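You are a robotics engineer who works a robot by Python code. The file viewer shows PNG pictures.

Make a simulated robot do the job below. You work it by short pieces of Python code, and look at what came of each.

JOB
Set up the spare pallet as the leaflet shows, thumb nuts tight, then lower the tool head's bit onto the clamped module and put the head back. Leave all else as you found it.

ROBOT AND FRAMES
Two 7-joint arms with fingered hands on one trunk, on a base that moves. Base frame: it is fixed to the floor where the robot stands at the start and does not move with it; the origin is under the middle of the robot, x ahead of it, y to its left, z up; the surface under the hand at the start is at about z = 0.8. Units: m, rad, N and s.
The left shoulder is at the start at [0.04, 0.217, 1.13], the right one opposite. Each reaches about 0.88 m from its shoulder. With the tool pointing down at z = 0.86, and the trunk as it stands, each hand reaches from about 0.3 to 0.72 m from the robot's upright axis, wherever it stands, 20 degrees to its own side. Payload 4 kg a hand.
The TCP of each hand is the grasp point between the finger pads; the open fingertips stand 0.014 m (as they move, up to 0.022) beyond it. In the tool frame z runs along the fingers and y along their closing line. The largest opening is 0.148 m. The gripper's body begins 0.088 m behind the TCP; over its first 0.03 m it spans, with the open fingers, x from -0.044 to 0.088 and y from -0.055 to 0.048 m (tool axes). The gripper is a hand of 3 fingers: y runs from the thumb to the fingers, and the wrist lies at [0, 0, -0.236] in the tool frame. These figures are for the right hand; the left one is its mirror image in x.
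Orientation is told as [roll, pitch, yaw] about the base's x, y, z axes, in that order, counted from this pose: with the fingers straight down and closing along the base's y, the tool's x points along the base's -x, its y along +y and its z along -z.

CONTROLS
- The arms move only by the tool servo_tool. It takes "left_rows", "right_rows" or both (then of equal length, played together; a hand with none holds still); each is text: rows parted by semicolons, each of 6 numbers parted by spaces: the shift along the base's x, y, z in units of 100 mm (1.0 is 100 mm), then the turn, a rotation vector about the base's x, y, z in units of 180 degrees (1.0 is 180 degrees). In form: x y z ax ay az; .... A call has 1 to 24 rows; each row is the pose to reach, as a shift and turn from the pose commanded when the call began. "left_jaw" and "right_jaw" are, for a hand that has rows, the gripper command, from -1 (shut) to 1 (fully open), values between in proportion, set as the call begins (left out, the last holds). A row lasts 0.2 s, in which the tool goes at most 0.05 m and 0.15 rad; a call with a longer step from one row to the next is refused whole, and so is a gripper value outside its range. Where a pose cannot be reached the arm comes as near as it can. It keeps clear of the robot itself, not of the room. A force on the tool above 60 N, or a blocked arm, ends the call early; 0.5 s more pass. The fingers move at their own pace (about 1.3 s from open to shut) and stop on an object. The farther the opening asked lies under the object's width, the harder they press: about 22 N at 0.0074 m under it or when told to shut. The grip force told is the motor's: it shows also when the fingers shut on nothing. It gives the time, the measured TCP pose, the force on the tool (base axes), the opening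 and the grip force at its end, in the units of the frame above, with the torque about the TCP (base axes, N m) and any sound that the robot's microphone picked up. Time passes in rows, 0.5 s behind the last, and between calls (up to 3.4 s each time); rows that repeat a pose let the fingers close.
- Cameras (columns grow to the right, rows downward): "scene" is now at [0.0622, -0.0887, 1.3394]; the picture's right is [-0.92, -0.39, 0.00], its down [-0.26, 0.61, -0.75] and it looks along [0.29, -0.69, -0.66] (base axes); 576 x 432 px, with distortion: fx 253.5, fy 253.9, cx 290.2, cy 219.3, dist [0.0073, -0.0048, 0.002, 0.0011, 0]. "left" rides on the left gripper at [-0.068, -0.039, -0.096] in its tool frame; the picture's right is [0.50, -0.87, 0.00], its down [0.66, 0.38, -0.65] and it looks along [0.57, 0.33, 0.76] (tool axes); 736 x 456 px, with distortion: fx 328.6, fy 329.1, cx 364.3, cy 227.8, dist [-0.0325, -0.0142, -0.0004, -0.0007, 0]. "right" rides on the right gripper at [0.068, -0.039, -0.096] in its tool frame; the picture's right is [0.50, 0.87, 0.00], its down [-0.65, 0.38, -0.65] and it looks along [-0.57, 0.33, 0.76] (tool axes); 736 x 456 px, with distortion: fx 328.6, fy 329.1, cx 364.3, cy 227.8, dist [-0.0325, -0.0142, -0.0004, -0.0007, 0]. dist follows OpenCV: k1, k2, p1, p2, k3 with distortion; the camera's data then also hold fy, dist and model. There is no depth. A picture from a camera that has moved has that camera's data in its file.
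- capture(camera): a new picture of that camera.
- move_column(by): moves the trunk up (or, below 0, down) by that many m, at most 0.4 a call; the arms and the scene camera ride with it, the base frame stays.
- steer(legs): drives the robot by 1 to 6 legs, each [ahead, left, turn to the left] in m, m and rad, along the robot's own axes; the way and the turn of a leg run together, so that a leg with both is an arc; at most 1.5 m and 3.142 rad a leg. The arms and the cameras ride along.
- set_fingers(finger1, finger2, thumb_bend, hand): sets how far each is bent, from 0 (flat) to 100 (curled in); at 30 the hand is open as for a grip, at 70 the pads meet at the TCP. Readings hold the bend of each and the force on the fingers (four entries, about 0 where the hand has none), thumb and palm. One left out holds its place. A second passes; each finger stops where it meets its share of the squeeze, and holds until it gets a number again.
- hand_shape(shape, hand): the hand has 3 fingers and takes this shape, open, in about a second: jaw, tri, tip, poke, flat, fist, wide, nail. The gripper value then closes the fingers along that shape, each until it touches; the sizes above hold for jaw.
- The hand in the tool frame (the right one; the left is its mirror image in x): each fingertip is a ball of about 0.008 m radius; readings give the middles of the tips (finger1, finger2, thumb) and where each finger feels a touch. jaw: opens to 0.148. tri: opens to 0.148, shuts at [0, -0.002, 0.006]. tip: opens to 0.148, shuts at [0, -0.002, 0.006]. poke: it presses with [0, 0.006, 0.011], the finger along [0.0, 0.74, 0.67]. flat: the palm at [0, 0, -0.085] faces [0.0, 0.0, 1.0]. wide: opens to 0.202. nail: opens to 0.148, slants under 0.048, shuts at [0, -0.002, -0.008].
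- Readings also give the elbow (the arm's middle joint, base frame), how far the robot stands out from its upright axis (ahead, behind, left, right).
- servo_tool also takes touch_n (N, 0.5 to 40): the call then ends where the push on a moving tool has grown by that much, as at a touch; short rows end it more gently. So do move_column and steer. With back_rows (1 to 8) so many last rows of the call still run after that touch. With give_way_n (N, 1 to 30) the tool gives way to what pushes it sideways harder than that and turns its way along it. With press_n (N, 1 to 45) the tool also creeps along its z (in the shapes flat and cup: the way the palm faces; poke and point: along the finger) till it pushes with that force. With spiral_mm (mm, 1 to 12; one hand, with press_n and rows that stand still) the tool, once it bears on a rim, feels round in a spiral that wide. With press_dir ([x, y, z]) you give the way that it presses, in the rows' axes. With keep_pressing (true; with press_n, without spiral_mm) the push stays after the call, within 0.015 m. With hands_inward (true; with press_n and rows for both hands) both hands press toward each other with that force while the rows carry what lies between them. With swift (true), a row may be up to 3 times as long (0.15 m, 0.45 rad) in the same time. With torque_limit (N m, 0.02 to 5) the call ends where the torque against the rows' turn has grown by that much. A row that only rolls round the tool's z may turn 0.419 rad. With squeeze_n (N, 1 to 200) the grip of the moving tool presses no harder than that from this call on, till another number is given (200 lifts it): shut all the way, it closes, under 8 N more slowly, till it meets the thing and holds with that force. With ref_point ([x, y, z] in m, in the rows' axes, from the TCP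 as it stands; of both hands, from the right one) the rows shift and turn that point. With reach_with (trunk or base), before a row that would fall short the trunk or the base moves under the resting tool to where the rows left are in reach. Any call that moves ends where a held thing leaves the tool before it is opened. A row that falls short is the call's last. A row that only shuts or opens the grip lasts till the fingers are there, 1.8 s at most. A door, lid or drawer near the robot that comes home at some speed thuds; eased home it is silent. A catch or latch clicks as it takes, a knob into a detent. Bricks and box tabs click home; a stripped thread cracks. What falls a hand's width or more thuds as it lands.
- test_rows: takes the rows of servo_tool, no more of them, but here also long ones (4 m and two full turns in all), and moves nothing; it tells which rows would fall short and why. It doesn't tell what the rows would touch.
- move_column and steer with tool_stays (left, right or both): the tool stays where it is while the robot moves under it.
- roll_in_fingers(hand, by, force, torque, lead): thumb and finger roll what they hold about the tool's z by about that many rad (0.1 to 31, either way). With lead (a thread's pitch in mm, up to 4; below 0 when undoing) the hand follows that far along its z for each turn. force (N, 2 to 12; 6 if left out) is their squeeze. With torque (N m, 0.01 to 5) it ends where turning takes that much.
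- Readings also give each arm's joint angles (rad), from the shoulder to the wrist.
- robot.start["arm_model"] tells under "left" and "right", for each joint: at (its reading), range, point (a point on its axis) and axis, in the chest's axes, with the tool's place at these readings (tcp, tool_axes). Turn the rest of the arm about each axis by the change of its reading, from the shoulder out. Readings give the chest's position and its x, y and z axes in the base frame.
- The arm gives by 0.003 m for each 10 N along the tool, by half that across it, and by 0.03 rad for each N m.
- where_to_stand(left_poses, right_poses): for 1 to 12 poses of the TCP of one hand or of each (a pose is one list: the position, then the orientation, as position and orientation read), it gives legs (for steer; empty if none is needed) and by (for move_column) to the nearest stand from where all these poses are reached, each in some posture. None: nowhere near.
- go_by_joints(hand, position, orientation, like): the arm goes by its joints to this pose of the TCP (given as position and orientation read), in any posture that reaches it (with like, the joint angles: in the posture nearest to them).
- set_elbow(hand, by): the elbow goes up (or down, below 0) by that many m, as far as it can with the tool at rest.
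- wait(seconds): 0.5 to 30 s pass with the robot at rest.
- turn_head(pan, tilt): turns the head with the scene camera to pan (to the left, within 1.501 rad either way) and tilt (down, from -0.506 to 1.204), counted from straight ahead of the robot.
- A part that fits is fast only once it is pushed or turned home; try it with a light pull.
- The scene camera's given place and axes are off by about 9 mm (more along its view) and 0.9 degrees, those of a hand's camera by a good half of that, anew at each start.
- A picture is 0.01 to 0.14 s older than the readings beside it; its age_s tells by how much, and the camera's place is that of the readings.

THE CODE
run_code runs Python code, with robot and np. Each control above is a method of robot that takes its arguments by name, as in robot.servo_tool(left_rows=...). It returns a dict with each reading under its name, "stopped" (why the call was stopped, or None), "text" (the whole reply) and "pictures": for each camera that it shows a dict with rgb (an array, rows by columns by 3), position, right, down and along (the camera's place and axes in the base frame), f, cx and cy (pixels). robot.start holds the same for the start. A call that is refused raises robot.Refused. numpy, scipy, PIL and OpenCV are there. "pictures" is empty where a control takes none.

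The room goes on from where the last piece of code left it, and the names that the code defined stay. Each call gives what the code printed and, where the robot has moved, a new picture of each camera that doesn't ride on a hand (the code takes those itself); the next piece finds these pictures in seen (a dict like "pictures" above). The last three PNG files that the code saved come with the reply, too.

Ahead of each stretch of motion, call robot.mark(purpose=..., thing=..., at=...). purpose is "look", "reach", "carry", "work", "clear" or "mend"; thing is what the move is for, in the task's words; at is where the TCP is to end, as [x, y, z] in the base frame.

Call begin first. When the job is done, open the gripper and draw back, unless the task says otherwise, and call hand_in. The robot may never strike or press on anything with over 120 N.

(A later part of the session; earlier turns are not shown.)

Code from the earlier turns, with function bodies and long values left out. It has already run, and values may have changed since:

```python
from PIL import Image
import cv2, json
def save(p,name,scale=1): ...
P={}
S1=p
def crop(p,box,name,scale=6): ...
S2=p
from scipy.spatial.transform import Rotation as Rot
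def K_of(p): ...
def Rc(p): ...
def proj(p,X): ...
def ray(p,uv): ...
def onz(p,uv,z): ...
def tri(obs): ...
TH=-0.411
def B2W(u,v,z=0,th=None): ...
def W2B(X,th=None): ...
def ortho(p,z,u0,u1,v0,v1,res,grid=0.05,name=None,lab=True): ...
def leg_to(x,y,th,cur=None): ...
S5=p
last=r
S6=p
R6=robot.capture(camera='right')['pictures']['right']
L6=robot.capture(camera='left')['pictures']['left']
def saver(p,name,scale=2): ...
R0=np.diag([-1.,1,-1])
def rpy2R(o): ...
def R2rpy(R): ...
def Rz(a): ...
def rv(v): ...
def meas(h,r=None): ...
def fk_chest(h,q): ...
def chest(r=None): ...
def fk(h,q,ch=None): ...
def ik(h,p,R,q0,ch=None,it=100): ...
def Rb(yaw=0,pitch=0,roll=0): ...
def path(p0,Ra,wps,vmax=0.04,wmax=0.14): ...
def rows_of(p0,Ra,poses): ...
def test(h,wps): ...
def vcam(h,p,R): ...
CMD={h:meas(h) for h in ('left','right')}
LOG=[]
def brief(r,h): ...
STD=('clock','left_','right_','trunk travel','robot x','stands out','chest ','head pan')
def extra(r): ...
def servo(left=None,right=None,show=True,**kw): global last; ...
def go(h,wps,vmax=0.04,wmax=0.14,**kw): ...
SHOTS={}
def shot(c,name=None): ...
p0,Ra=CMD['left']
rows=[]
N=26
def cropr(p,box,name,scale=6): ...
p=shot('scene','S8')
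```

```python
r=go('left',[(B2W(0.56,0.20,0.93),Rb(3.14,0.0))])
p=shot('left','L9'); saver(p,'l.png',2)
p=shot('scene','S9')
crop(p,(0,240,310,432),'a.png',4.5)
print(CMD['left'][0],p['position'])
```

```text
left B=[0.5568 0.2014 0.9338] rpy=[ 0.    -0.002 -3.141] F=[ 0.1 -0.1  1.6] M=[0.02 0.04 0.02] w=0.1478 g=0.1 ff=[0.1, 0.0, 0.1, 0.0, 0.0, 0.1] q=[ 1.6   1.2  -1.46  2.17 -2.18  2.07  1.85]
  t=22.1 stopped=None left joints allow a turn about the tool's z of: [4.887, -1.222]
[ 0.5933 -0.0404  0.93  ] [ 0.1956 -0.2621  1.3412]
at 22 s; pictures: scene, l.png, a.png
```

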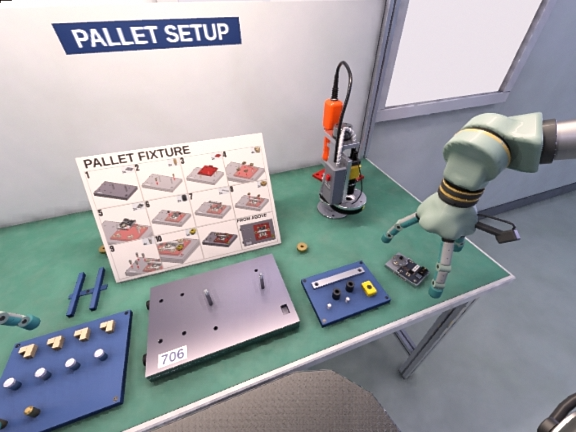

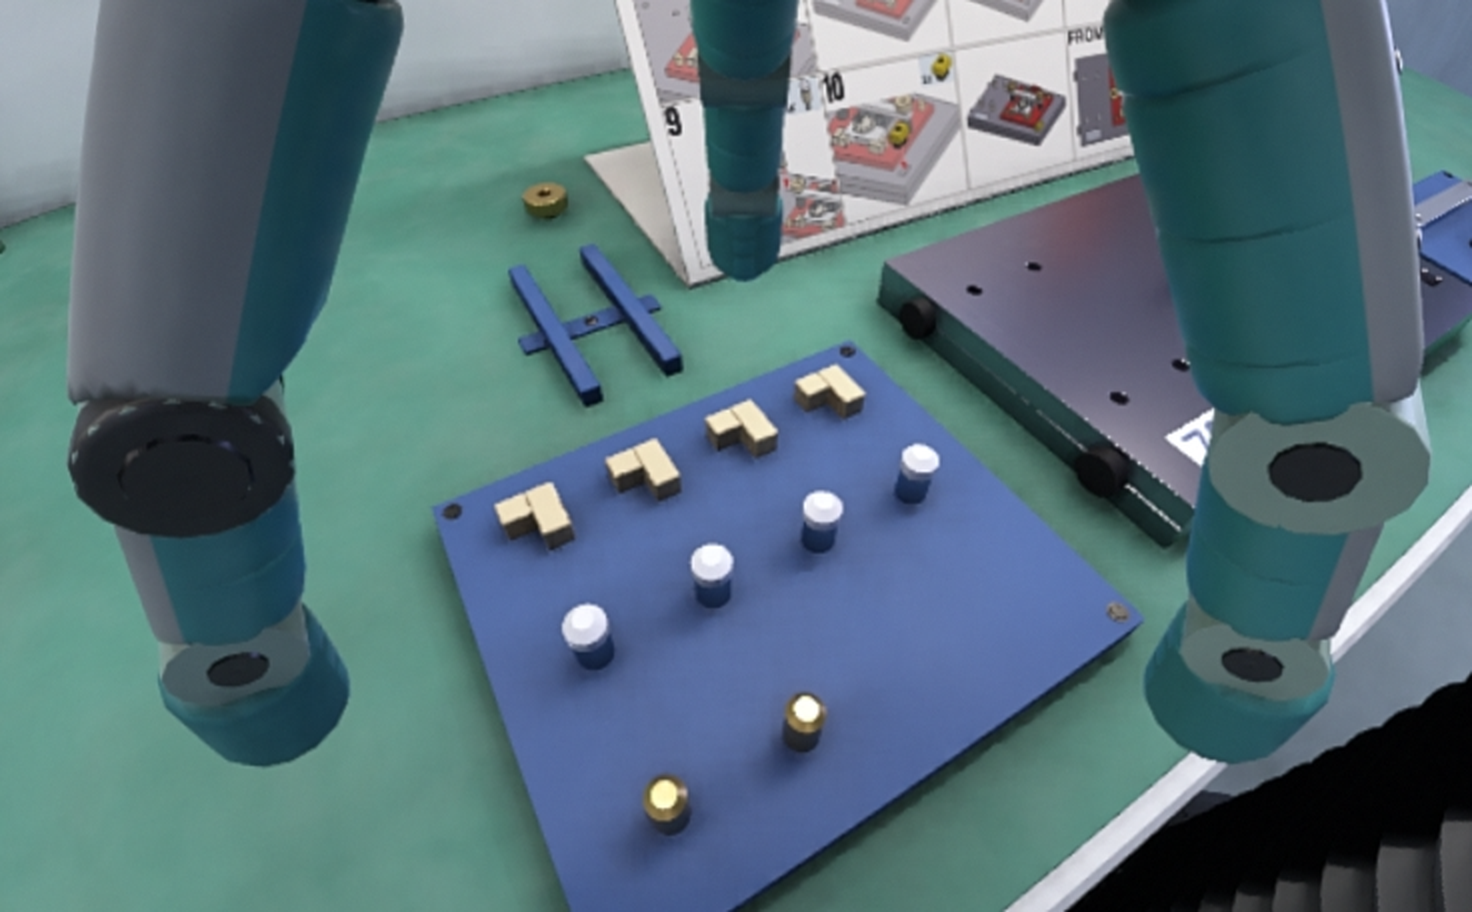

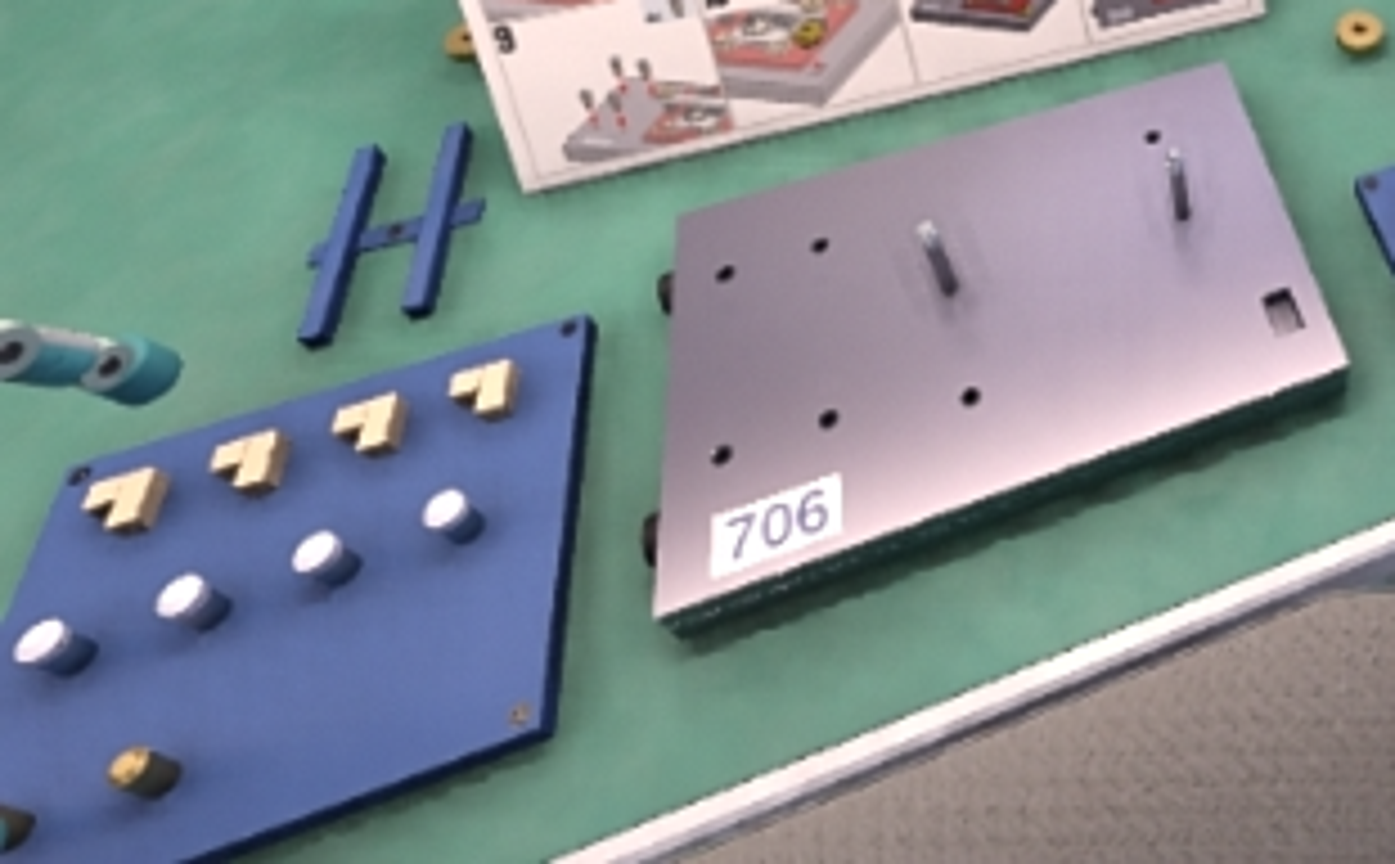

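```python
def blob(p,uv,rad=6,dark=True,ch=None):
    g=p['rgb'].astype(float); g=g.mean(2) if ch is None else g[...,ch]
    u,v=uv
    for it in range(3):
        x0,y0=int(round(u)),int(round(v)); R_=int(np.ceil(rad))+1
        ys,xs=np.mgrid[max(0,y0-R_):min(g.shape[0],y0+R_+1),max(0,x0-R_):min(g.shape[1],x0+R_+1)]
        w=g[ys,xs]; d=np.hypot(xs-u,ys-v)
        ring=w[(d>rad-1)&(d<rad+1)]; bg=np.median(ring)
        a=(bg-w) if dark else (w-bg); a=a*(d<rad)
        pk=a.max(); a=np.clip((a-0.25*pk)/(0.4*pk),0,1)
        u,v=(a*xs).sum()/a.sum(),(a*ys).sum()/a.sum()
    return np.array([u,v])
def up(x,y,s=2,o=(0,0)): return np.array([(x+0.5)/s-0.5+o[0],(y+0.5)/s-0.5+o[1]])
def upr(x,y,s=2,o=(0,0)): return np.array([735,455])-up(x,y,s,o)
def montage(items,name,half=12,scale=6,cols=10):
    tiles=[]
    for lab,p,uv in items:
        M=np.array([[scale,0,-(uv[0]-half)*scale],[0,scale,-(uv[1]-half)*scale]],float)
        t=cv2.warpAffine(p['rgb'],M,(2*half*scale,2*half*scale),flags=cv2.INTER_CUBIC)
        cv2.drawMarker(t,(half*scale,half*scale),(255,0,0),cv2.MARKER_CROSS,12,1)
        cv2.putText(t,lab,(2,12),0,0.45,(255,255,0),1); tiles.append(t)
    while len(tiles)%cols: tiles.append(np.zeros_like(tiles[0]))
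    Image.fromarray(np.vstack([np.hstack(tiles[i:i+cols]) for i in range(0,len(tiles),cols)])).save(name)
OBS={}
def ob(s,n,uv,rad=None,dark=True):
    OBS[(s,n)]=blob(SHOTS[s],uv,rad,dark) if rad else np.array(uv,float)
o=(0,240)
for n,xy in dict(A=(725,273),B=(820,245),C=(722,455),D=(828,419),E=(970,396),F=(1152,136),LbR=(568,328),Hs=(396,230)).items(): ob('S9',n,up(*xy,4.5,o),3.5)
ob('S9','LfR',up(518,714,4.5,o)); ob('S9','LbL',up(80,474,4.5,o))
for n,xy in dict(A=(392,206),B=(465,151),C=(533,359),D=(601,321),E=(719,282)).items(): ob('L6',n,up(*xy),8)
ob('L6','LfR',up(520,480),4); ob('L6','Hs',up(20,195)); ob('L6','LfL',up(320,578)); ob('L6','RfL',up(1207,143))
ob('L6','p1',up(351,545)); ob('L6','p2',up(307,569))
for n,xy in dict(A=(975,290),B=(1034,266),C=(1119,398),LbR=(847,351),LbL=(452,511)).items(): ob('L9',n,upr(*xy),7)
ob('L9','LfR',upr(1117,611)); ob('L9','Hs',upr(591,321)); ob('L9','p1',upr(806,709),11,False); ob('L9','p2',upr(664,794),12,False)
ob('L8','F',upr(1384,769),10); ob('L8','B',upr(941,903)); ob('L8','Hs',upr(350,766))
for n,xy in dict(C=(845,668),D=(801,630),E=(752,559),F=(387,523)).items(): ob('R0',n,up(*xy),7)
ob('R0','RfL',up(451,6)); ob('R0','LfR',up(1009,661)); ob('R0','LbR',up(771,745)); ob('R0','LfL',up(1101,772))
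ob('R6','F',up(1065,714),6); ob('R6','RfL',up(1189,455)); ob('R6','RfR',up(903,285)); ob('R6','RbR',up(744,485),7); ob('R6','RbL',up(1009,592),6)
for n,xy in dict(RbL=(761,702),RbR=(901,659),RfR=(966,745)).items(): ob('S6',n,up(*xy,2.5))
ob('S6','RfL',up(809,803,2.5))
for n,xy in dict(A=(662,601),B=(700,597),C=(667,660),D=(709,656),E=(767,659),F=(842,581)).items(): ob('S1',n,up(*xy,2.5),3)
for n,xy in dict(A=(223,531),B=(261,512),C=(247,580),D=(287,557),E=(341,535)).items(): ob('S0',n,up(*xy,2),3)
montage([(s+n,SHOTS[s],uv) for (s,n),uv in OBS.items()],'a.png')
```

```text
at 22 s; pictures: a.png
```

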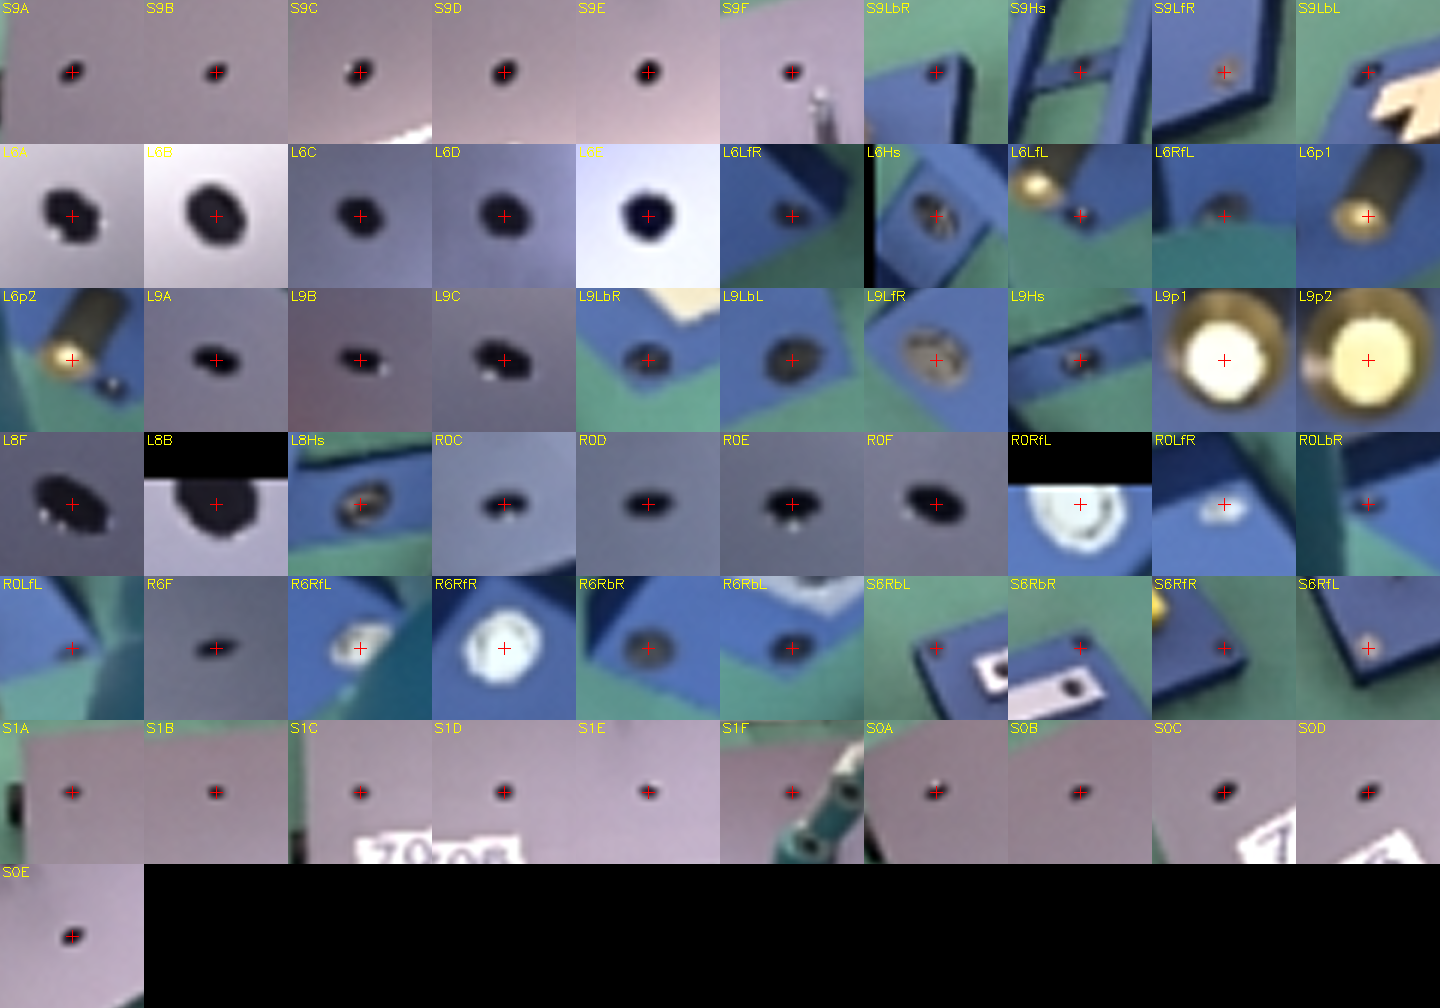

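```python
from scipy.optimize import least_squares
for k in [('L8','B'),('R0','RfL'),('L6','RfL')]: OBS.pop(k,None)
for k,v in SHOTS.items(): v.setdefault('stand',0 if k in('S0','S1','S2','R0') else 1)
STAND=1
CAL={c:np.zeros(6) for c in ('scene','left','right')}
def corr(p,cal=None,sh=None,st=None):
    "picture dict with the mount's error taken out"
    cal=CAL[p['cam']] if cal is None else cal
    M=Rc(p); pos=p['position']+M.T@cal[:3]; M2=rv(cal[3:]).T@M
    if sh is not None:
        Q=rv(sh[3:]); piv=p['position']+0.12*M[2]*(p['cam']!='scene'); pos=piv+Q@(pos-piv)+sh[:3]; M2=M2@Q.T
    if st is not None:
        Q=Rz(st[2]); piv=B2W(0.3,-0.13); pos=piv+Q@(pos-piv)+np.r_[st[:2],0]; M2=M2@Q.T
    q=dict(p); q.update(position=pos,right=M2[0],down=M2[1],along=M2[2]); return q
PT={}; SH={}; ST={}
GROUPS=[['A','B','C','D','E','F'],['LbR','LbL','LfR','LfL'],['RbL','RbR','RfR','RfL'],['p1','p2']]
EXTRA=[]
def bundle(ref,verbose=True,sp=0.0007,sr=0.002):
    shots=sorted({s for s,n in OBS}); names=sorted({n for s,n in OBS}); stands=sorted({SHOTS[s]['stand'] for s in shots}-{ref})
    for n in names:
        if n not in PT:
            o=[(corr(SHOTS[s]),uv) for (s,m),uv in OBS.items() if m==n]
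            PT[n]=tri(o)[0] if len(o)>1 else onz(*o[0],0.82)
    cams=['scene','left','right']
    x0=np.concatenate([CAL[c] for c in cams]+[SH.get(s,np.zeros(6)) for s in shots]+[np.zeros(3) for s in stands]+[PT[n] for n in names])
    byshot={s:[n for (t,n) in OBS if t==s] for s in shots}
    def unpack(x):
        cal={c:x[6*i:6*i+6] for i,c in enumerate(cams)}; k=18
        sh={s:x[k+6*i:k+6*i+6] for i,s in enumerate(shots)}; k+=6*len(shots)
        st={s:x[k+3*i:k+3*i+3] for i,s in enumerate(stands)}; k+=3*len(stands)
        pt={n:x[k+3*i:k+3*i+3] for i,n in enumerate(names)}
        return cal,sh,st,pt
    def f(x,det=False):
        cal,sh,st,pt=unpack(x); res=[]; D={}
        for s in shots:
            p=SHOTS[s]; q=corr(p,cal[p['cam']],sh[s],st.get(p['stand']))
            e=proj(q,[pt[n] for n in byshot[s]])-np.array([OBS[(s,n)] for n in byshot[s]])
            D[s]=e; res.append(e.ravel()/(0.3 if p['cam']=='scene' else 0.45))
            res.append(sh[s]/np.array([sp]*3+[sr]*3))
        if det: return D
        for c in cams: res.append(cal[c]/(np.array([.006,.006,.009,.012,.012,.012])*(1 if c=='scene' else 0.55)))
        for s in stands: res.append(st[s]/np.array([.006,.006,.008]))
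        for g in GROUPS:
            z=np.array([pt[n][2] for n in g if n in pt])
            if len(z)>1: res.append((z-z.mean())/0.0002)
        for fn in EXTRA: res.append(np.atleast_1d(fn(pt)))
        res.append(np.array([(pt[n][2]-0.83)/0.3 for n in names]))
        return np.concatenate(res)
    sol=least_squares(f,x0,x_scale=0.001,loss='soft_l1',f_scale=2.5)
    cal,sh,st,pt=unpack(sol.x); CAL.update(cal); SH.update(sh); ST.clear(); ST.update(st); PT.update(pt)
    cov=np.linalg.pinv(sol.jac.T@sol.jac); sd=unpack(np.sqrt(np.diag(cov)))
    if verbose:
        for c in cams: print(c,np.round(cal[c]*1000,1),'+-',np.round(sd[0][c]*1000,1))
        print('stands',{s:np.round(v*1000,1) for s,v in st.items()})
        D=f(sol.x,True)
        for s in shots: print(s,np.round(sh[s]*1000,1),'rms %.2f'%np.sqrt((D[s]**2).mean()),[(n,np.round(e,1).tolist()) for n,e in zip(byshot[s],D[s]) if np.abs(e).max()>1.0])
        for n in names: print(n,np.round(W2B(pt[n]),4),np.round(sd[3][n]*1000,1))
    return sol
sol=bundle(1)
```

```text
scene [  3.3   5.7  17.8 -15.3  -6.3   2.8] +- [2.2 3.2 2.5 4.2 3.6 2.8]
left [-0.3 -2.1  0.9 -3.8 -0.7  4.5] +- [1.1 2.  1.8 2.7 3.2 2.4]
right [ 2.5  2.1  3.8 -3.1  1.3  7.4] +- [2.1 2.2 2.5 3.5 3.7 3.4]
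stands {0: array([ 2.1,  1.5, -2.4])}
L6 [ 0.  -0.2 -0.1  0.1 -0.  -2. ] rms 0.18 []
L8 [ 0.4 -0.2  0.5 -0.7 -0.5  0.9] rms 0.09 []
L9 [-0.5  0.2 -0.3  0.5 -0.1  0.5] rms 0.25 []
R0 [ 0.2  0.1  0.2  0.9 -0.1 -0.5] rms 0.19 []
R6 [-0.1  0.1 -0.2 -0.4  0.3  0.1] rms 0.13 []
S0 [-0.1 -0.   0.  -0.1  0.3 -0.1] rms 0.07 []
S1 [-0.1 -0.1 -0.2  0.4  1.1 -0.3] rms 0.10 []
S6 [ 0.  -0.1  0.1 -1.1 -0.   0.2] rms 0.22 []
S9 [ 0.1  0.1 -0.1  1.  -1.   0.2] rms 0.19 []
A [ 0.6765 -0.0055  0.8279] [0.7 0.7 2.8]
B [ 0.6764 -0.0495  0.828 ] [0.7 0.7 2.8]
C [ 0.5848 -0.0051  0.8279] [0.6 0.7 2.8]
D [ 0.5847 -0.0488  0.8279] [0.6 0.7 2.8]
E [ 0.5723 -0.1087  0.8279] [0.7 0.8 2.8]
F [ 0.6815 -0.2209  0.8279] [0.9 1.1 2.8]
Hs [0.7843 0.1672 0.8029] [1.2 1.  3. ]
LbL [0.6835 0.2649 0.8141] [1.3 1.2 2.9]
LbR [0.6827 0.0693 0.8142] [0.8 0.7 2.9]
LfL [0.5179 0.2657 0.8141] [1.2 1.9 2.9]
LfR [0.517  0.07   0.8142] [0.7 0.8 2.9]
RbL [ 0.6206 -0.3253  0.815 ] [1.9 1.6 3. ]
RbR [ 0.6203 -0.4807  0.8149] [2.1 1.9 3. ]
RfL [ 0.5151 -0.3244  0.8149] [1.6 1.6 3. ]
RfR [ 0.5146 -0.4803  0.815 ] [1.8 1.8 3. ]
p1 [0.5406 0.1903 0.8327] [0.9 1.  3. ]
p2 [0.5405 0.237  0.8327] [1.  1.1 3. ]
at 22 s; pictures: none, as the robot has not moved
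```

```python
def jaw(w): return float(np.clip(2*w/0.1478-1,-1,1))
def sync(h): CMD[h]=meas(h)
def cshot(s):
    p=SHOTS[s] if isinstance(s,str) else s
    return corr(p,None,SH.get(s) if isinstance(s,str) else None,ST.get(p['stand']))
_shot=shot
def shot(c,name=None):
    p=_shot(c,name); p['stand']=STAND; return p
def annot(s,pts,name,box=None,scale=2,turn=True):
    p=cshot(s); H,W=p['rgb'].shape[:2]
    box=box or (0,0,W,H)
    rgb=np.ascontiguousarray(p['rgb'][::-1,::-1]) if turn else p['rgb']
    im=np.array(Image.fromarray(rgb).crop(box).resize((int((box[2]-box[0])*scale),int((box[3]-box[1])*scale)),Image.BICUBIC))
    for n,X in pts.items():
        X=np.atleast_2d(X); uv=proj(p,X)
        if turn: uv=np.array([W-1,H-1])-uv
        uv=(uv-np.array(box[:2])+0.5)*scale-0.5
        if len(X)==1:
            x,y=np.round(uv[0]).astype(int); cv2.drawMarker(im,(int(x),int(y)),(255,0,0),cv2.MARKER_CROSS,10,1); cv2.putText(im,n,(int(x)+5,int(y)-5),0,0.45,(255,255,0),1)
        else: cv2.polylines(im,[np.round(uv*8).astype(np.int32)],False,(255,0,255),1,cv2.LINE_AA,3)
    Image.fromarray(im).save(name)
def circ(c,r,n=32):
    t=np.linspace(0,2*np.pi,n+1); return np.asarray(c)+np.stack([r*np.cos(t),r*np.sin(t),0*t],1)
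def dz(X,d): return np.asarray(X)+np.array([0,0,d])
def atz(X,z): return np.array([X[0],X[1],z])
sync('left')
robot.mark(purpose="reach", thing="first brass locating pin", at=list(map(float,atz(PT['p1'],0.831))))
r=go('left',[(atz(PT['p1'],0.862),Rb(3.14))],vmax=0.02,left_jaw=jaw(0.032))
print(r['left_fingertips'])
shot('left','L10')
p,R=meas('left')
d={n:PT[n] for n in PT}; d.update({'t%d'%i:p+R@np.array(t) for i,t in enumerate(r['left_fingertips'])}); d['tcp']=p
annot('L10',d,'a.png')
```

```text
left B=[0.5408 0.1899 0.8601] rpy=[ 0.    -0.002 -3.141] F=[ 0.3 -0.2  0.4] M=[ 0.02 -0.    0.01] w=0.0771 g=0.0 ff=[0.0, 0.1, 0.0, 0.0, 0.0, 0.0] q=[ 1.4   1.2  -1.48  2.24 -2.27  1.89  2.02]
  t=23.5 stopped=None left joints allow a turn about the tool's z of: [5.236, -1.047]
[[-0.0354, 0.0203, 0.0056], [0.0358, 0.0214, 0.0051], [-0.0003, -0.0505, 0.0058]]
at 24 s; pictures: scene, a.png
```

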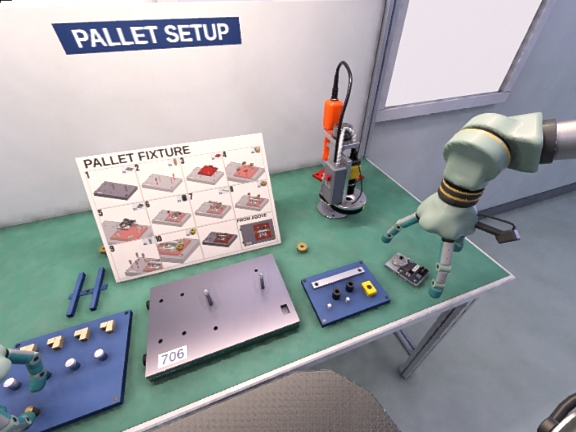

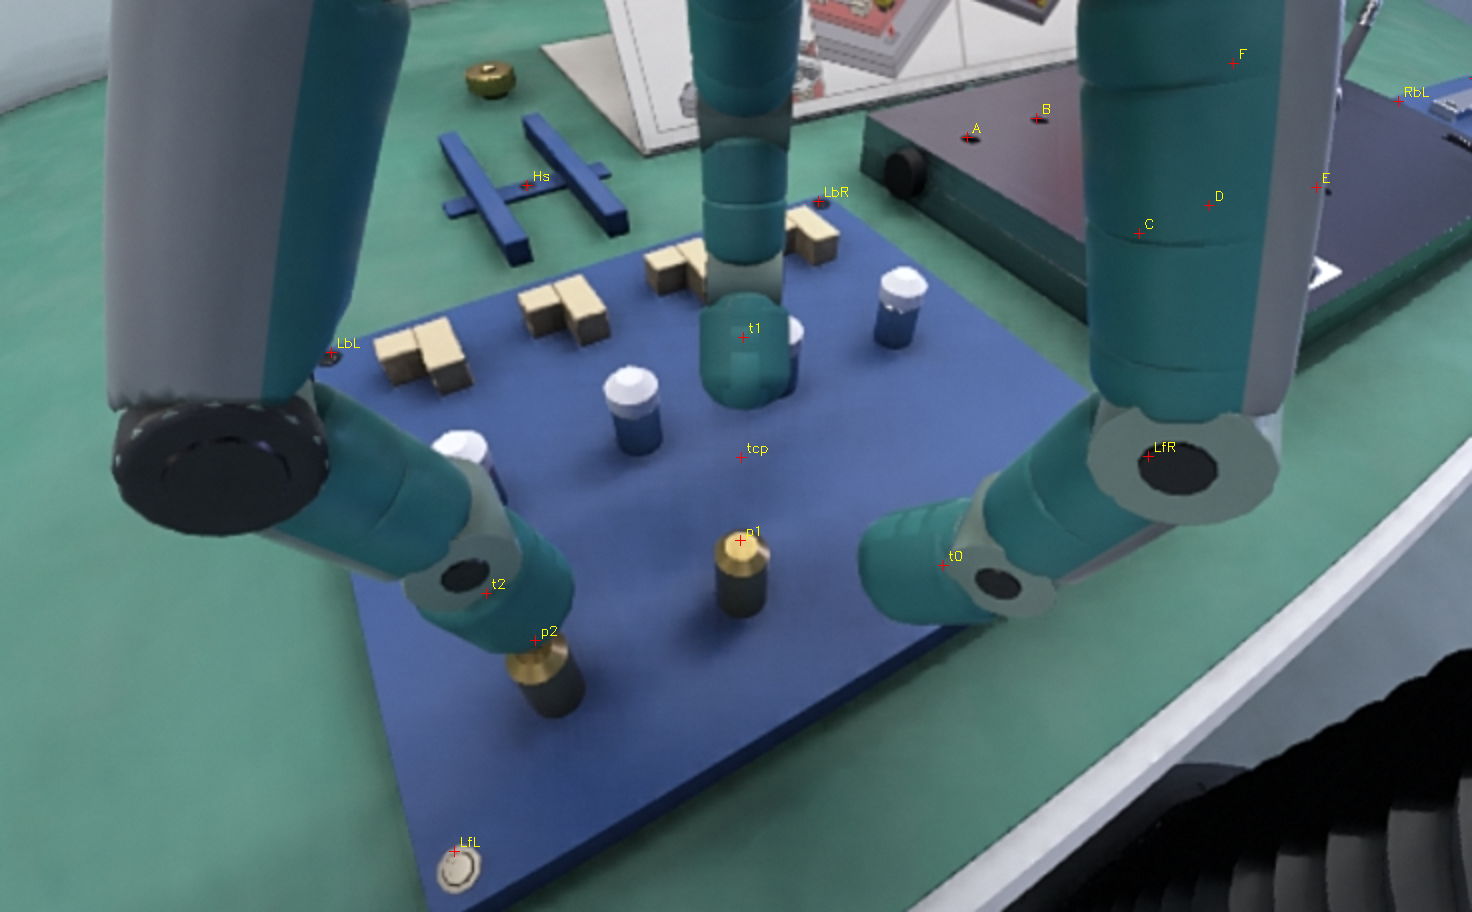

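```python
MOUNT={'right':(np.array([0.068,-0.03925,-0.096]),np.array([[0.5,0.8660,0],[-0.6541,0.3777,-0.6553],[-0.5675,0.3277,0.7554]]))}
MOUNT['left']=(MOUNT['right'][0]*[-1,1,1],np.array([[0.5,-0.8660,0],[0.6541,0.3777,-0.6553],[0.5675,0.3277,0.7554]]))
def tcp_of(p):
    m,M=MOUNT[p['cam']]; R=Rc(p).T@M; U,_,Vt=np.linalg.svd(R); R=U@Vt
    return p['position']-R@m,R
old=SHOTS['L10']
p=shot('left','L10')
print(W2B(tcp_of(old)[0]),W2B(tcp_of(p)[0]),old['age_s'],p['age_s'])
d={n:PT[n] for n in PT}; d['tcp']=tcp_of(p)[0]
annot('L10',d,'a.png')
print(robot.capture(camera='left')['text'])
```

```text
[0.5394 0.1909 0.8596] [0.5393 0.191  0.8597] 0.026 0.025
taken
at 24 s; pictures: a.png
```

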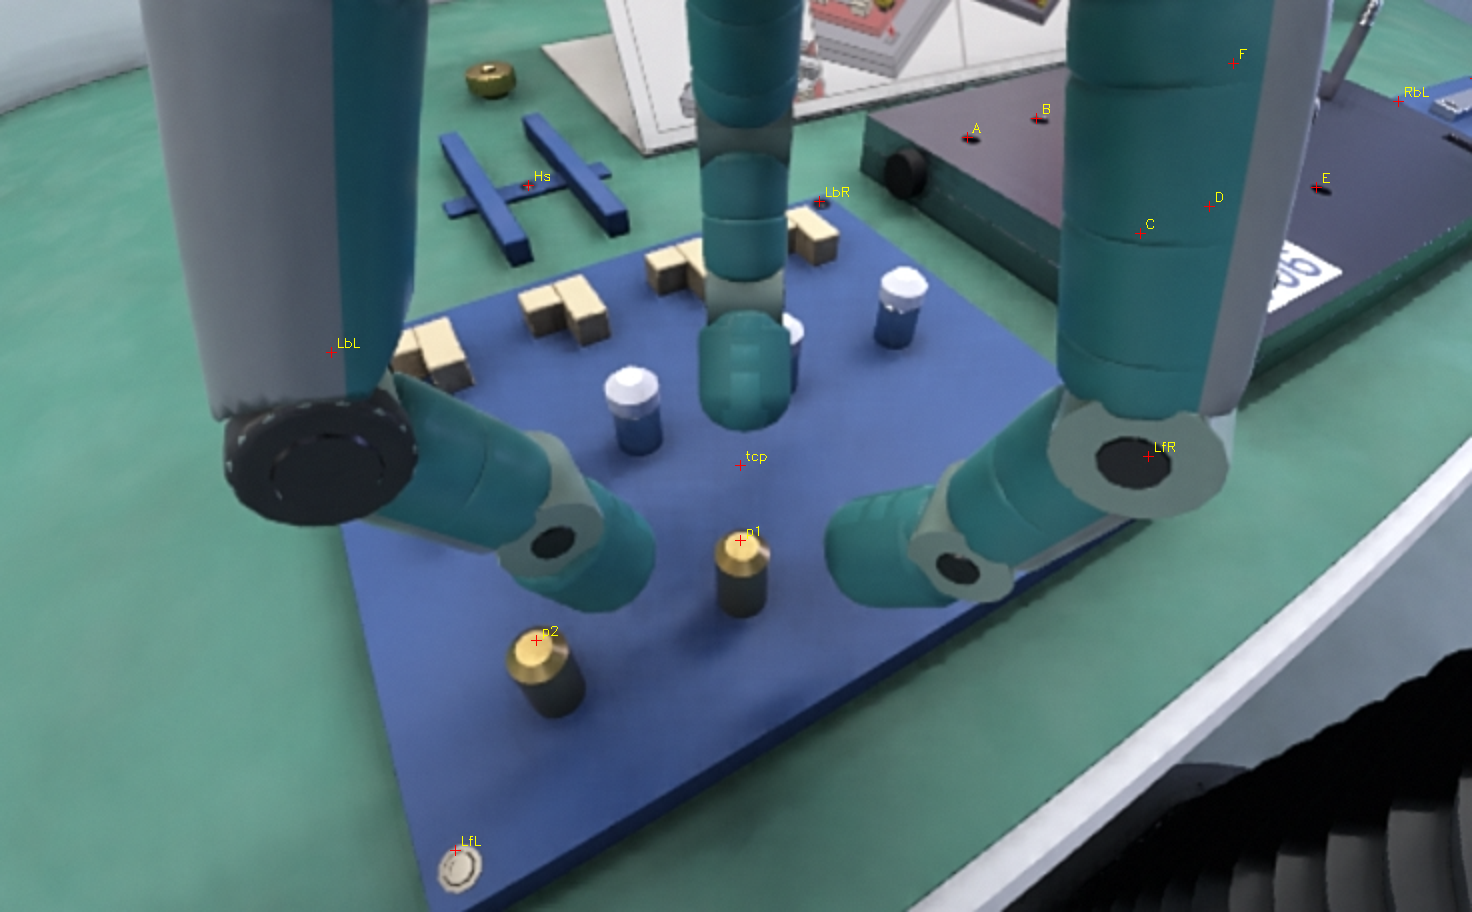

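```python
def auto(s,names,dark=True,rad=None,size=0.0045):
    q=cshot(s)
    for n in names:
        uv=proj(q,PT[n])[0]; dist=np.dot(PT[n]-q['position'],q['along'])
        rr=rad or max(4,size*1.5*q['f']/dist+2)
        OBS[(s,n)]=blob(q,uv,rr,dark)
def showobs(ss,name='m.png',**k): montage([(s+n,SHOTS[s],uv) for (s,n),uv in OBS.items() if s in ss],name,**k)
auto('L10',['A','B','E']); ob('L10','LbR',upr(821,203)); ob('L10','Hs',upr(528,185)); ob('L10','LfL',upr(459,868),16,False)
ob('L10','p1',upr(742,547)); ob('L10','p2',upr(535,648))
showobs(['L10'],half=16,scale=5,cols=8)
sol=bundle(1)
for s in ['L7','L8','L9','L10']:
    p=SHOTS[s]; a,Ra=tcp_of(p)
    print(s,'cam-cmd',np.round(W2B(a-p['cmd'][0])*1000,1),'cam-read',np.round(W2B(a-p['meas'][0])*1000,1),np.round(Rot.from_matrix(Ra@p['meas'][1].T).as_rotvec()*1000,1))
```

```text
scene [  4.    5.6  16.7 -14.7  -6.9   3. ] +- [2.  3.  2.3 4.1 3.4 2.7]
left [ 0.4 -1.1  0.5 -2.7 -1.4  4. ] +- [0.9 1.9 1.7 2.1 2.7 2.2]
right [ 2.2  2.2  3.  -3.2  1.6  7. ] +- [2.  2.2 2.4 3.4 3.4 3.3]
stands {0: array([ 1.6,  1.4, -1.1])}
L10 [ 0.7 -0.7 -0.2 -0.1  0.1  0.7] rms 0.12 []
L6 [ 0.  -0.2 -0.   0.6  0.1 -1.6] rms 0.36 []
L8 [ 0.3 -0.1  0.5 -0.5 -0.3  0.8] rms 0.08 []
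L9 [-1.2  0.8 -0.1  0.8  0.1 -0.5] rms 0.22 []
R0 [ 0.2  0.1  0.3  1.  -0.1 -0.3] rms 0.20 []
R6 [-0.1  0.1 -0.2 -0.4  0.3 -0.1] rms 0.13 []
S0 [-0.1 -0.1 -0.  -0.2  0.4 -0.3] rms 0.08 []
S1 [-0.1 -0.  -0.1  0.5  1.  -0.1] rms 0.09 []
S6 [ 0.1 -0.1  0.1 -1.1 -0.1  0.3] rms 0.22 []
S9 [ 0.   0.1 -0.1  1.2 -0.9  0.2] rms 0.18 []
A [ 0.676  -0.0054  0.8285] [0.6 0.6 2.7]
B [ 0.676  -0.0494  0.8285] [0.6 0.6 2.7]
C [ 0.5842 -0.005   0.8284] [0.6 0.6 2.7]
D [ 0.5841 -0.0489  0.8285] [0.6 0.6 2.7]
E [ 0.5718 -0.1089  0.8284] [0.6 0.7 2.7]
F [ 0.6814 -0.221   0.8285] [0.9 1.1 2.7]
Hs [0.7839 0.1675 0.8038] [1.1 0.9 2.8]
LbL [0.6833 0.2655 0.8146] [1.2 1.  2.8]
LbR [0.6822 0.0695 0.8147] [0.7 0.7 2.7]
LfL [0.5162 0.2657 0.8146] [1.  1.1 2.8]
LfR [0.5163 0.0702 0.8147] [0.6 0.7 2.7]
RbL [ 0.6204 -0.3255  0.8155] [1.9 1.5 2.9]
RbR [ 0.6201 -0.4811  0.8154] [2.1 1.8 2.9]
RfL [ 0.5148 -0.3246  0.8155] [1.6 1.6 2.9]
RfR [ 0.5143 -0.4807  0.8155] [1.8 1.8 2.9]
p1 [0.5402 0.1909 0.8335] [0.8 0.9 2.7]
p2 [0.5402 0.2377 0.8336] [0.9 1.  2.7]
L7 cam-cmd [-2.   1.2  1.6] cam-read [ 0.   0.8 -0.7] [0.7 0.2 0.3]
L8 cam-cmd [-2.8  1.   2.5] cam-read [-0.8  0.8  0.5] [ 0.5  2.4 -0.3]
L9 cam-cmd [-1.4  2.3  4. ] cam-read [1.8 0.9 0.2] [ 2.6  0.7 -0.6]
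L10 cam-cmd [-1.2  0.6 -2.3] cam-read [-1.5  1.1 -0.4] [ 1.8  1.9 -0.3]
at 24 s; pictures: m.png
```

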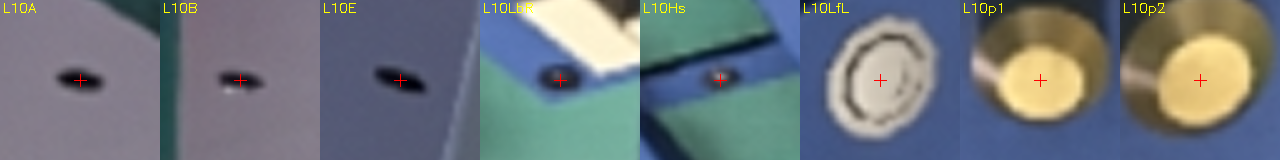

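```python
def true_tcp(s):
    p=SHOTS[s]; a,Ra=tcp_of(p); sh=SH.get(s,np.zeros(6))
    piv=p['position']+0.12*Rc(p)[2]; Q=rv(sh[3:])
    return piv+Q@(a-piv)+sh[:3],Q@Ra
def blend(h,al=0.35):
    p,R=meas(h); c,Rcm=CMD[h]
    CMD[h]=(c+al*(p-c),rv(al*Rot.from_matrix(R@Rcm.T).as_rotvec())@Rcm)
def hold(h,n=1,**kw): return servo(**{h:[CMD[h]]*n},**kw)
a,Ra=true_tcp('L10'); print(W2B(a))
CMD['left']=((a+meas('left')[0])/2,Rb(3.14))
r=go('left',[(atz(PT['p1'],0.8305),Rb(3.14))],vmax=0.012,touch_n=5)
shot('left','L11')
r=hold('left',1,left_jaw=-1,squeeze_n=12)
print(r['left_fingertips'],r['left_bend'])
shot('left','L12')
annot('L11',{'p1':PT['p1'],'tcp':tcp_of(SHOTS['L11'])[0]},'a.png',(218,128,518,328),4)
annot('L12',{'p1':PT['p1'],'tcp':tcp_of(SHOTS['L12'])[0]},'b.png',(218,128,518,328),4)
```

```text
[0.5402 0.1906 0.8595]
left B=[0.5427 0.1909 0.8295] rpy=[ 0.    -0.002  3.14 ] F=[ 0.3 -0.1 -0.5] M=[ 0.02 -0.01  0.  ] w=0.0329 g=0.1 ff=[0.0, 0.0, 0.0, 0.1, 0.1, 0.0] q=[ 1.37  1.19 -1.55  2.22 -2.29  1.79  2.06]
  t=25.8 stopped=None left joints allow a turn about the tool's z of: [5.236, -1.047]
left B=[0.5425 0.1911 0.8296] rpy=[ 0.    -0.002 -3.141] F=[ 0.9  0.6 -0.2] M=[ 0.   -0.01  0.  ] w=0.0060 g=8.3 ff=[9.0, 5.9, 0.1, 0.1, 8.5, 0.0] q=[ 1.37  1.19 -1.55  2.22 -2.29  1.79  2.06]
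  t=27.4 stopped=None left joints allow a turn about the tool's z of: [5.236, -1.047]
[[-0.0101, 0.0072, 0.0064], [0.0078, 0.0053, 0.0059], [0.0, -0.0126, 0.006]] [67.0, 70.0, 68.0]
at 27 s; pictures: scene, a.png, b.png
```

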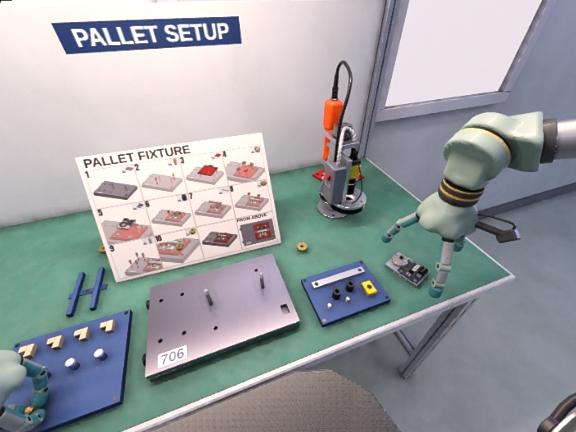

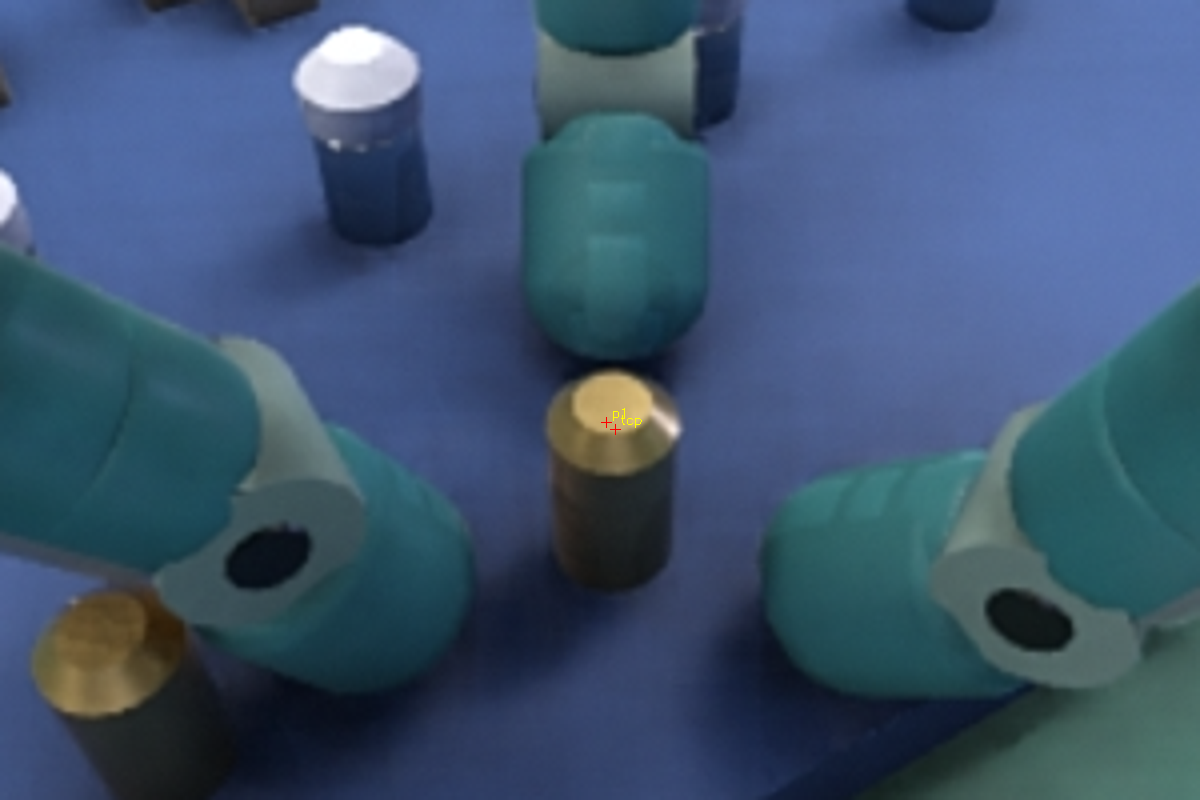

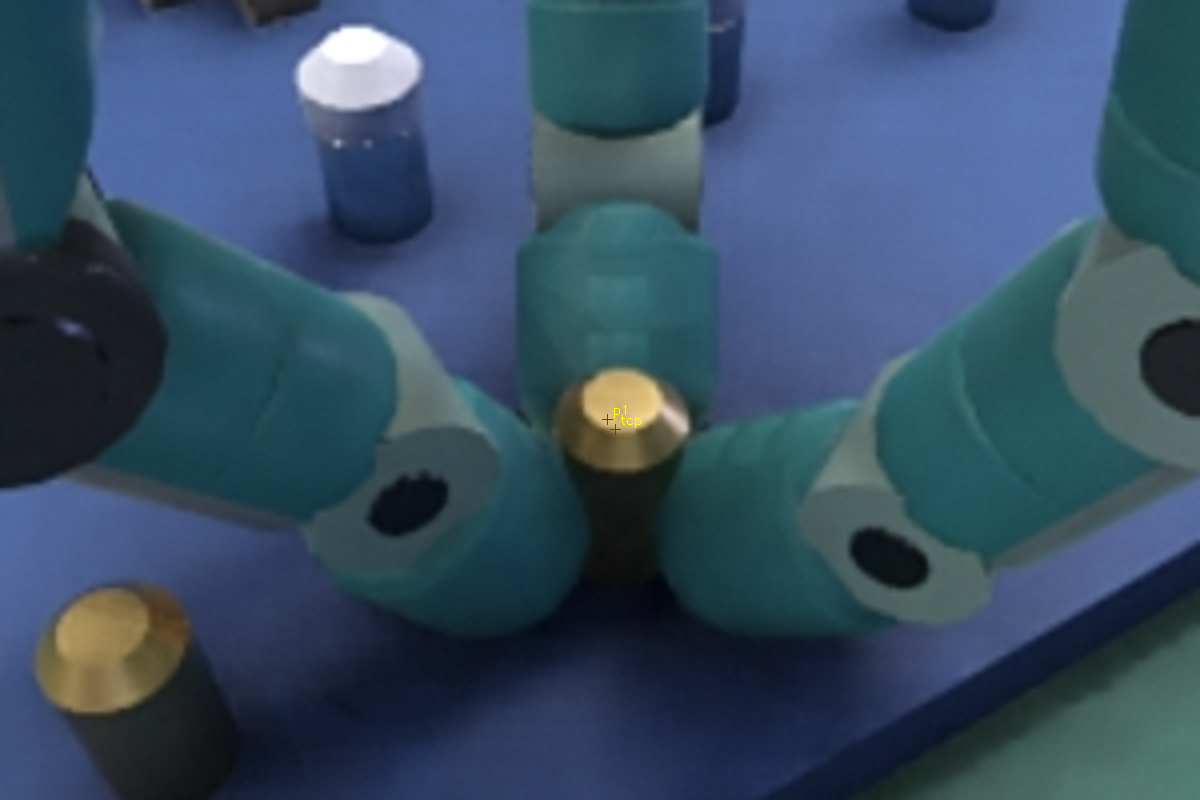

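```python
robot.mark(purpose="carry", thing="first brass locating pin", at=list(map(float,atz(PT['F'],0.845))))
c=CMD['left']
r=servo(left=[(dz(c[0],d),c[1]) for d in (0.004,0.009,0.016,0.028,0.045)])
shot('left','L13')
annot('L13',{'tcp':tcp_of(SHOTS['L13'])[0]},'a.png',(218,128,518,378),4)
for n,o_ in dict(s1=[('L6',up(632,226)),('S9',up(927,231,4.5,(0,240))),('R0',up(649,706))],s2=[('L6',up(936,38)),('S9',up(1174,156,4.5,(0,240))),('R0',up(419,566))]).items():
    for s,uv in o_: OBS[(s,n)]=uv
    X,e=tri([(cshot(s),uv) for s,uv in o_]); print(n,W2B(X),e); PT[n]=X
montage([(s+n,SHOTS[s],uv) for (s,n),uv in OBS.items() if n in('s1','s2')],'b.png',half=16,scale=6,cols=6)
```

```text
left B=[0.5438 0.1894 0.8744] rpy=[ 0.    -0.002 -3.141] F=[-0.7  0.1  0.1] M=[ 0.   -0.01  0.  ] w=0.0060 g=8.6 ff=[9.1, 5.8, 0.0, 0.0, 9.0, 0.0] q=[ 1.46  1.2  -1.5   2.24 -2.24  1.91  2.  ]
  t=29.0 stopped=None left joints allow a turn about the tool's z of: [5.236, -1.047]
s1 [ 0.6281 -0.1071  0.879 ] [array([ 0.6, -0.5]), array([-0.2, -0.2]), array([ 0.7, -0.2])]
s2 [ 0.6286 -0.2226  0.8783] [array([0.3, 0.3]), array([-0.2, -0.2]), array([ 0.1, -0.7])]
at 29 s; pictures: scene, a.png, b.png
```

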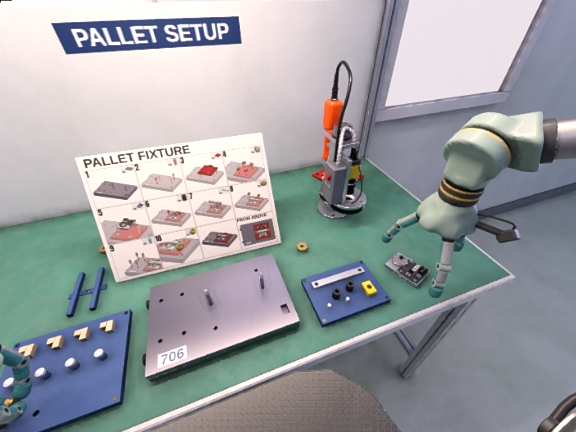

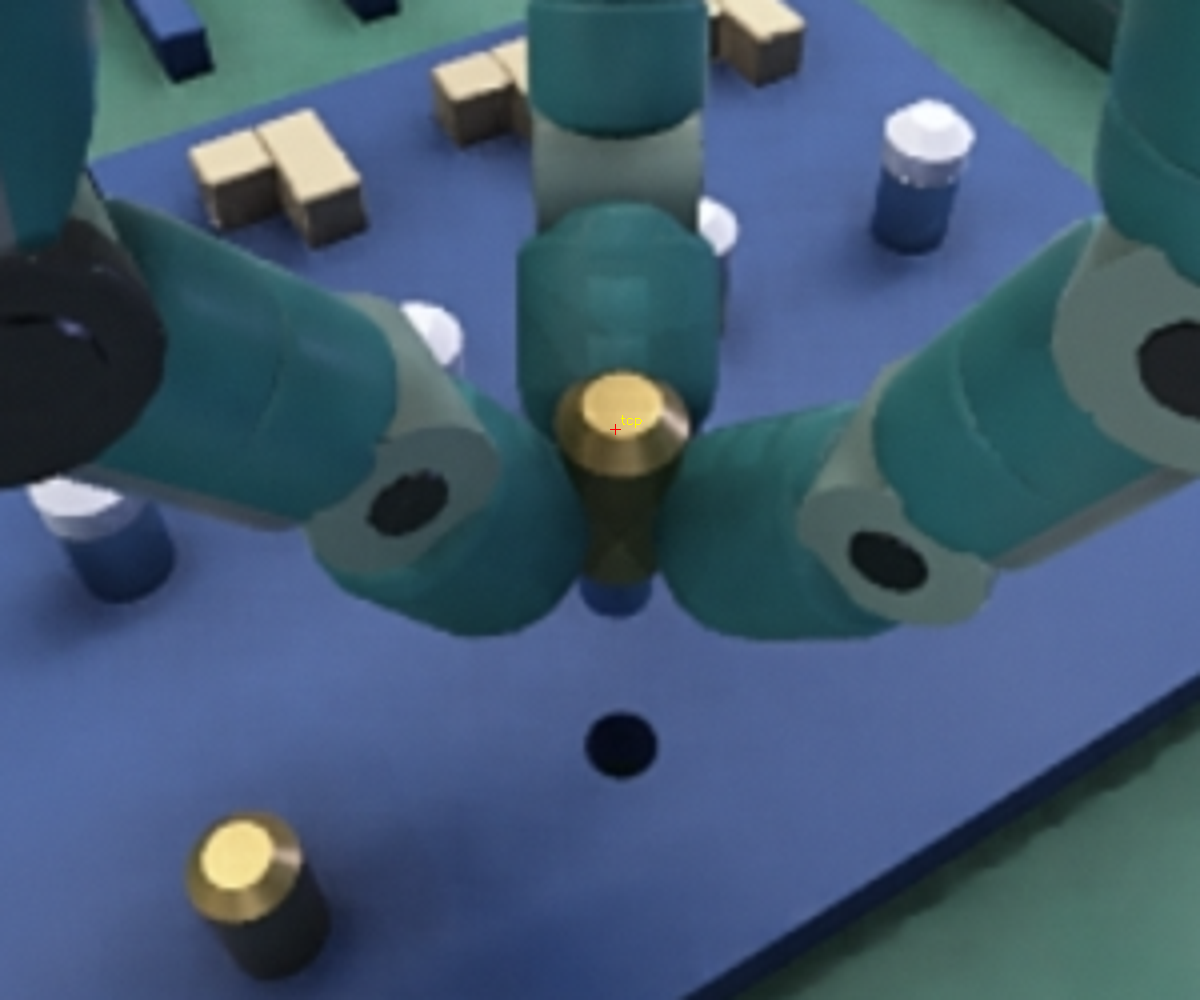

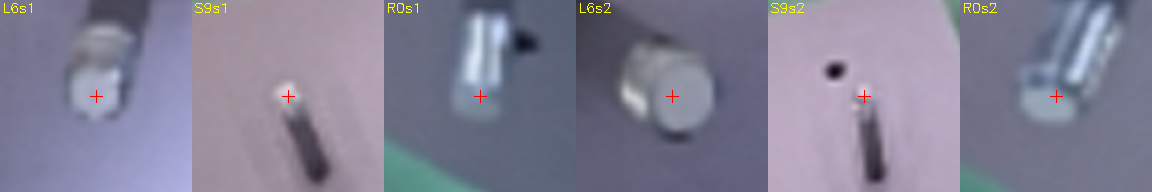

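```python
for r_ in LOG:
    q=r_['left_joint angles']; pc=fk_chest('left',q)[0]
    print(r_['clock'],np.round(W2B(r_['left_position']),4),np.round(W2B(r_['right_position']),4),r_['robot x, y, heading'],np.round(W2B(r_['chest position']),4),r_['chest axes'][2],np.round(pc,4))
annot('L13',{n:PT[n] for n in PT},'a.png')
annot('L11',{n:PT[n] for n in PT},'b.png')
```

```text
14.2 [ 0.6756 -0.1696  1.016 ] [ 0.5211 -0.5477  0.9238] [0.105, -0.1861, -0.417] [ 0.1753 -0.1314  1.1279] [0.0028, -0.0034, 1.0] [ 0.4971 -0.0334 -0.1077]
17.3 [ 0.728  -0.1996  1.0123] [ 0.5212 -0.5478  0.9238] [0.105, -0.186, -0.417] [ 0.1761 -0.1298  1.1286] [0.0028, -0.0037, 1.0] [ 0.55   -0.0631 -0.1119]
19.3 [0.688  0.0002 0.982 ] [ 0.5213 -0.5482  0.9235] [0.105, -0.1861, -0.417] [ 0.1757 -0.13    1.1286] [0.003, -0.0029, 1.0] [ 0.509   0.1357 -0.1411]
22.1 [0.5568 0.2014 0.9338] [ 0.5217 -0.5466  0.9225] [0.105, -0.186, -0.417] [ 0.1745 -0.1281  1.1287] [0.0028, -0.0015, 1.0] [ 0.3775  0.3356 -0.1918]
23.5 [0.5408 0.1899 0.8601] [ 0.5216 -0.5466  0.9226] [0.105, -0.186, -0.417] [ 0.1744 -0.1281  1.1287] [0.0027, -0.0015, 1.0] [ 0.3616  0.3237 -0.2661]
25.8 [0.5427 0.1909 0.8295] [ 0.5217 -0.5466  0.9226] [0.105, -0.186, -0.417] [ 0.1744 -0.1283  1.1283] [0.0028, -0.0015, 1.0] [ 0.3627  0.3225 -0.2951]
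27.4 [0.5425 0.1911 0.8296] [ 0.5216 -0.5465  0.9226] [0.105, -0.1861, -0.417] [ 0.1743 -0.1283  1.1283] [0.0028, -0.0014, 1.0] [ 0.363   0.3231 -0.2945]
29.0 [0.5438 0.1894 0.8744] [ 0.5216 -0.5466  0.9226] [0.105, -0.1861, -0.417] [ 0.1742 -0.1285  1.1283] [0.0027, -0.0015, 1.0] [ 0.3628  0.3236 -0.2511]
at 29 s; pictures: a.png, b.png
```

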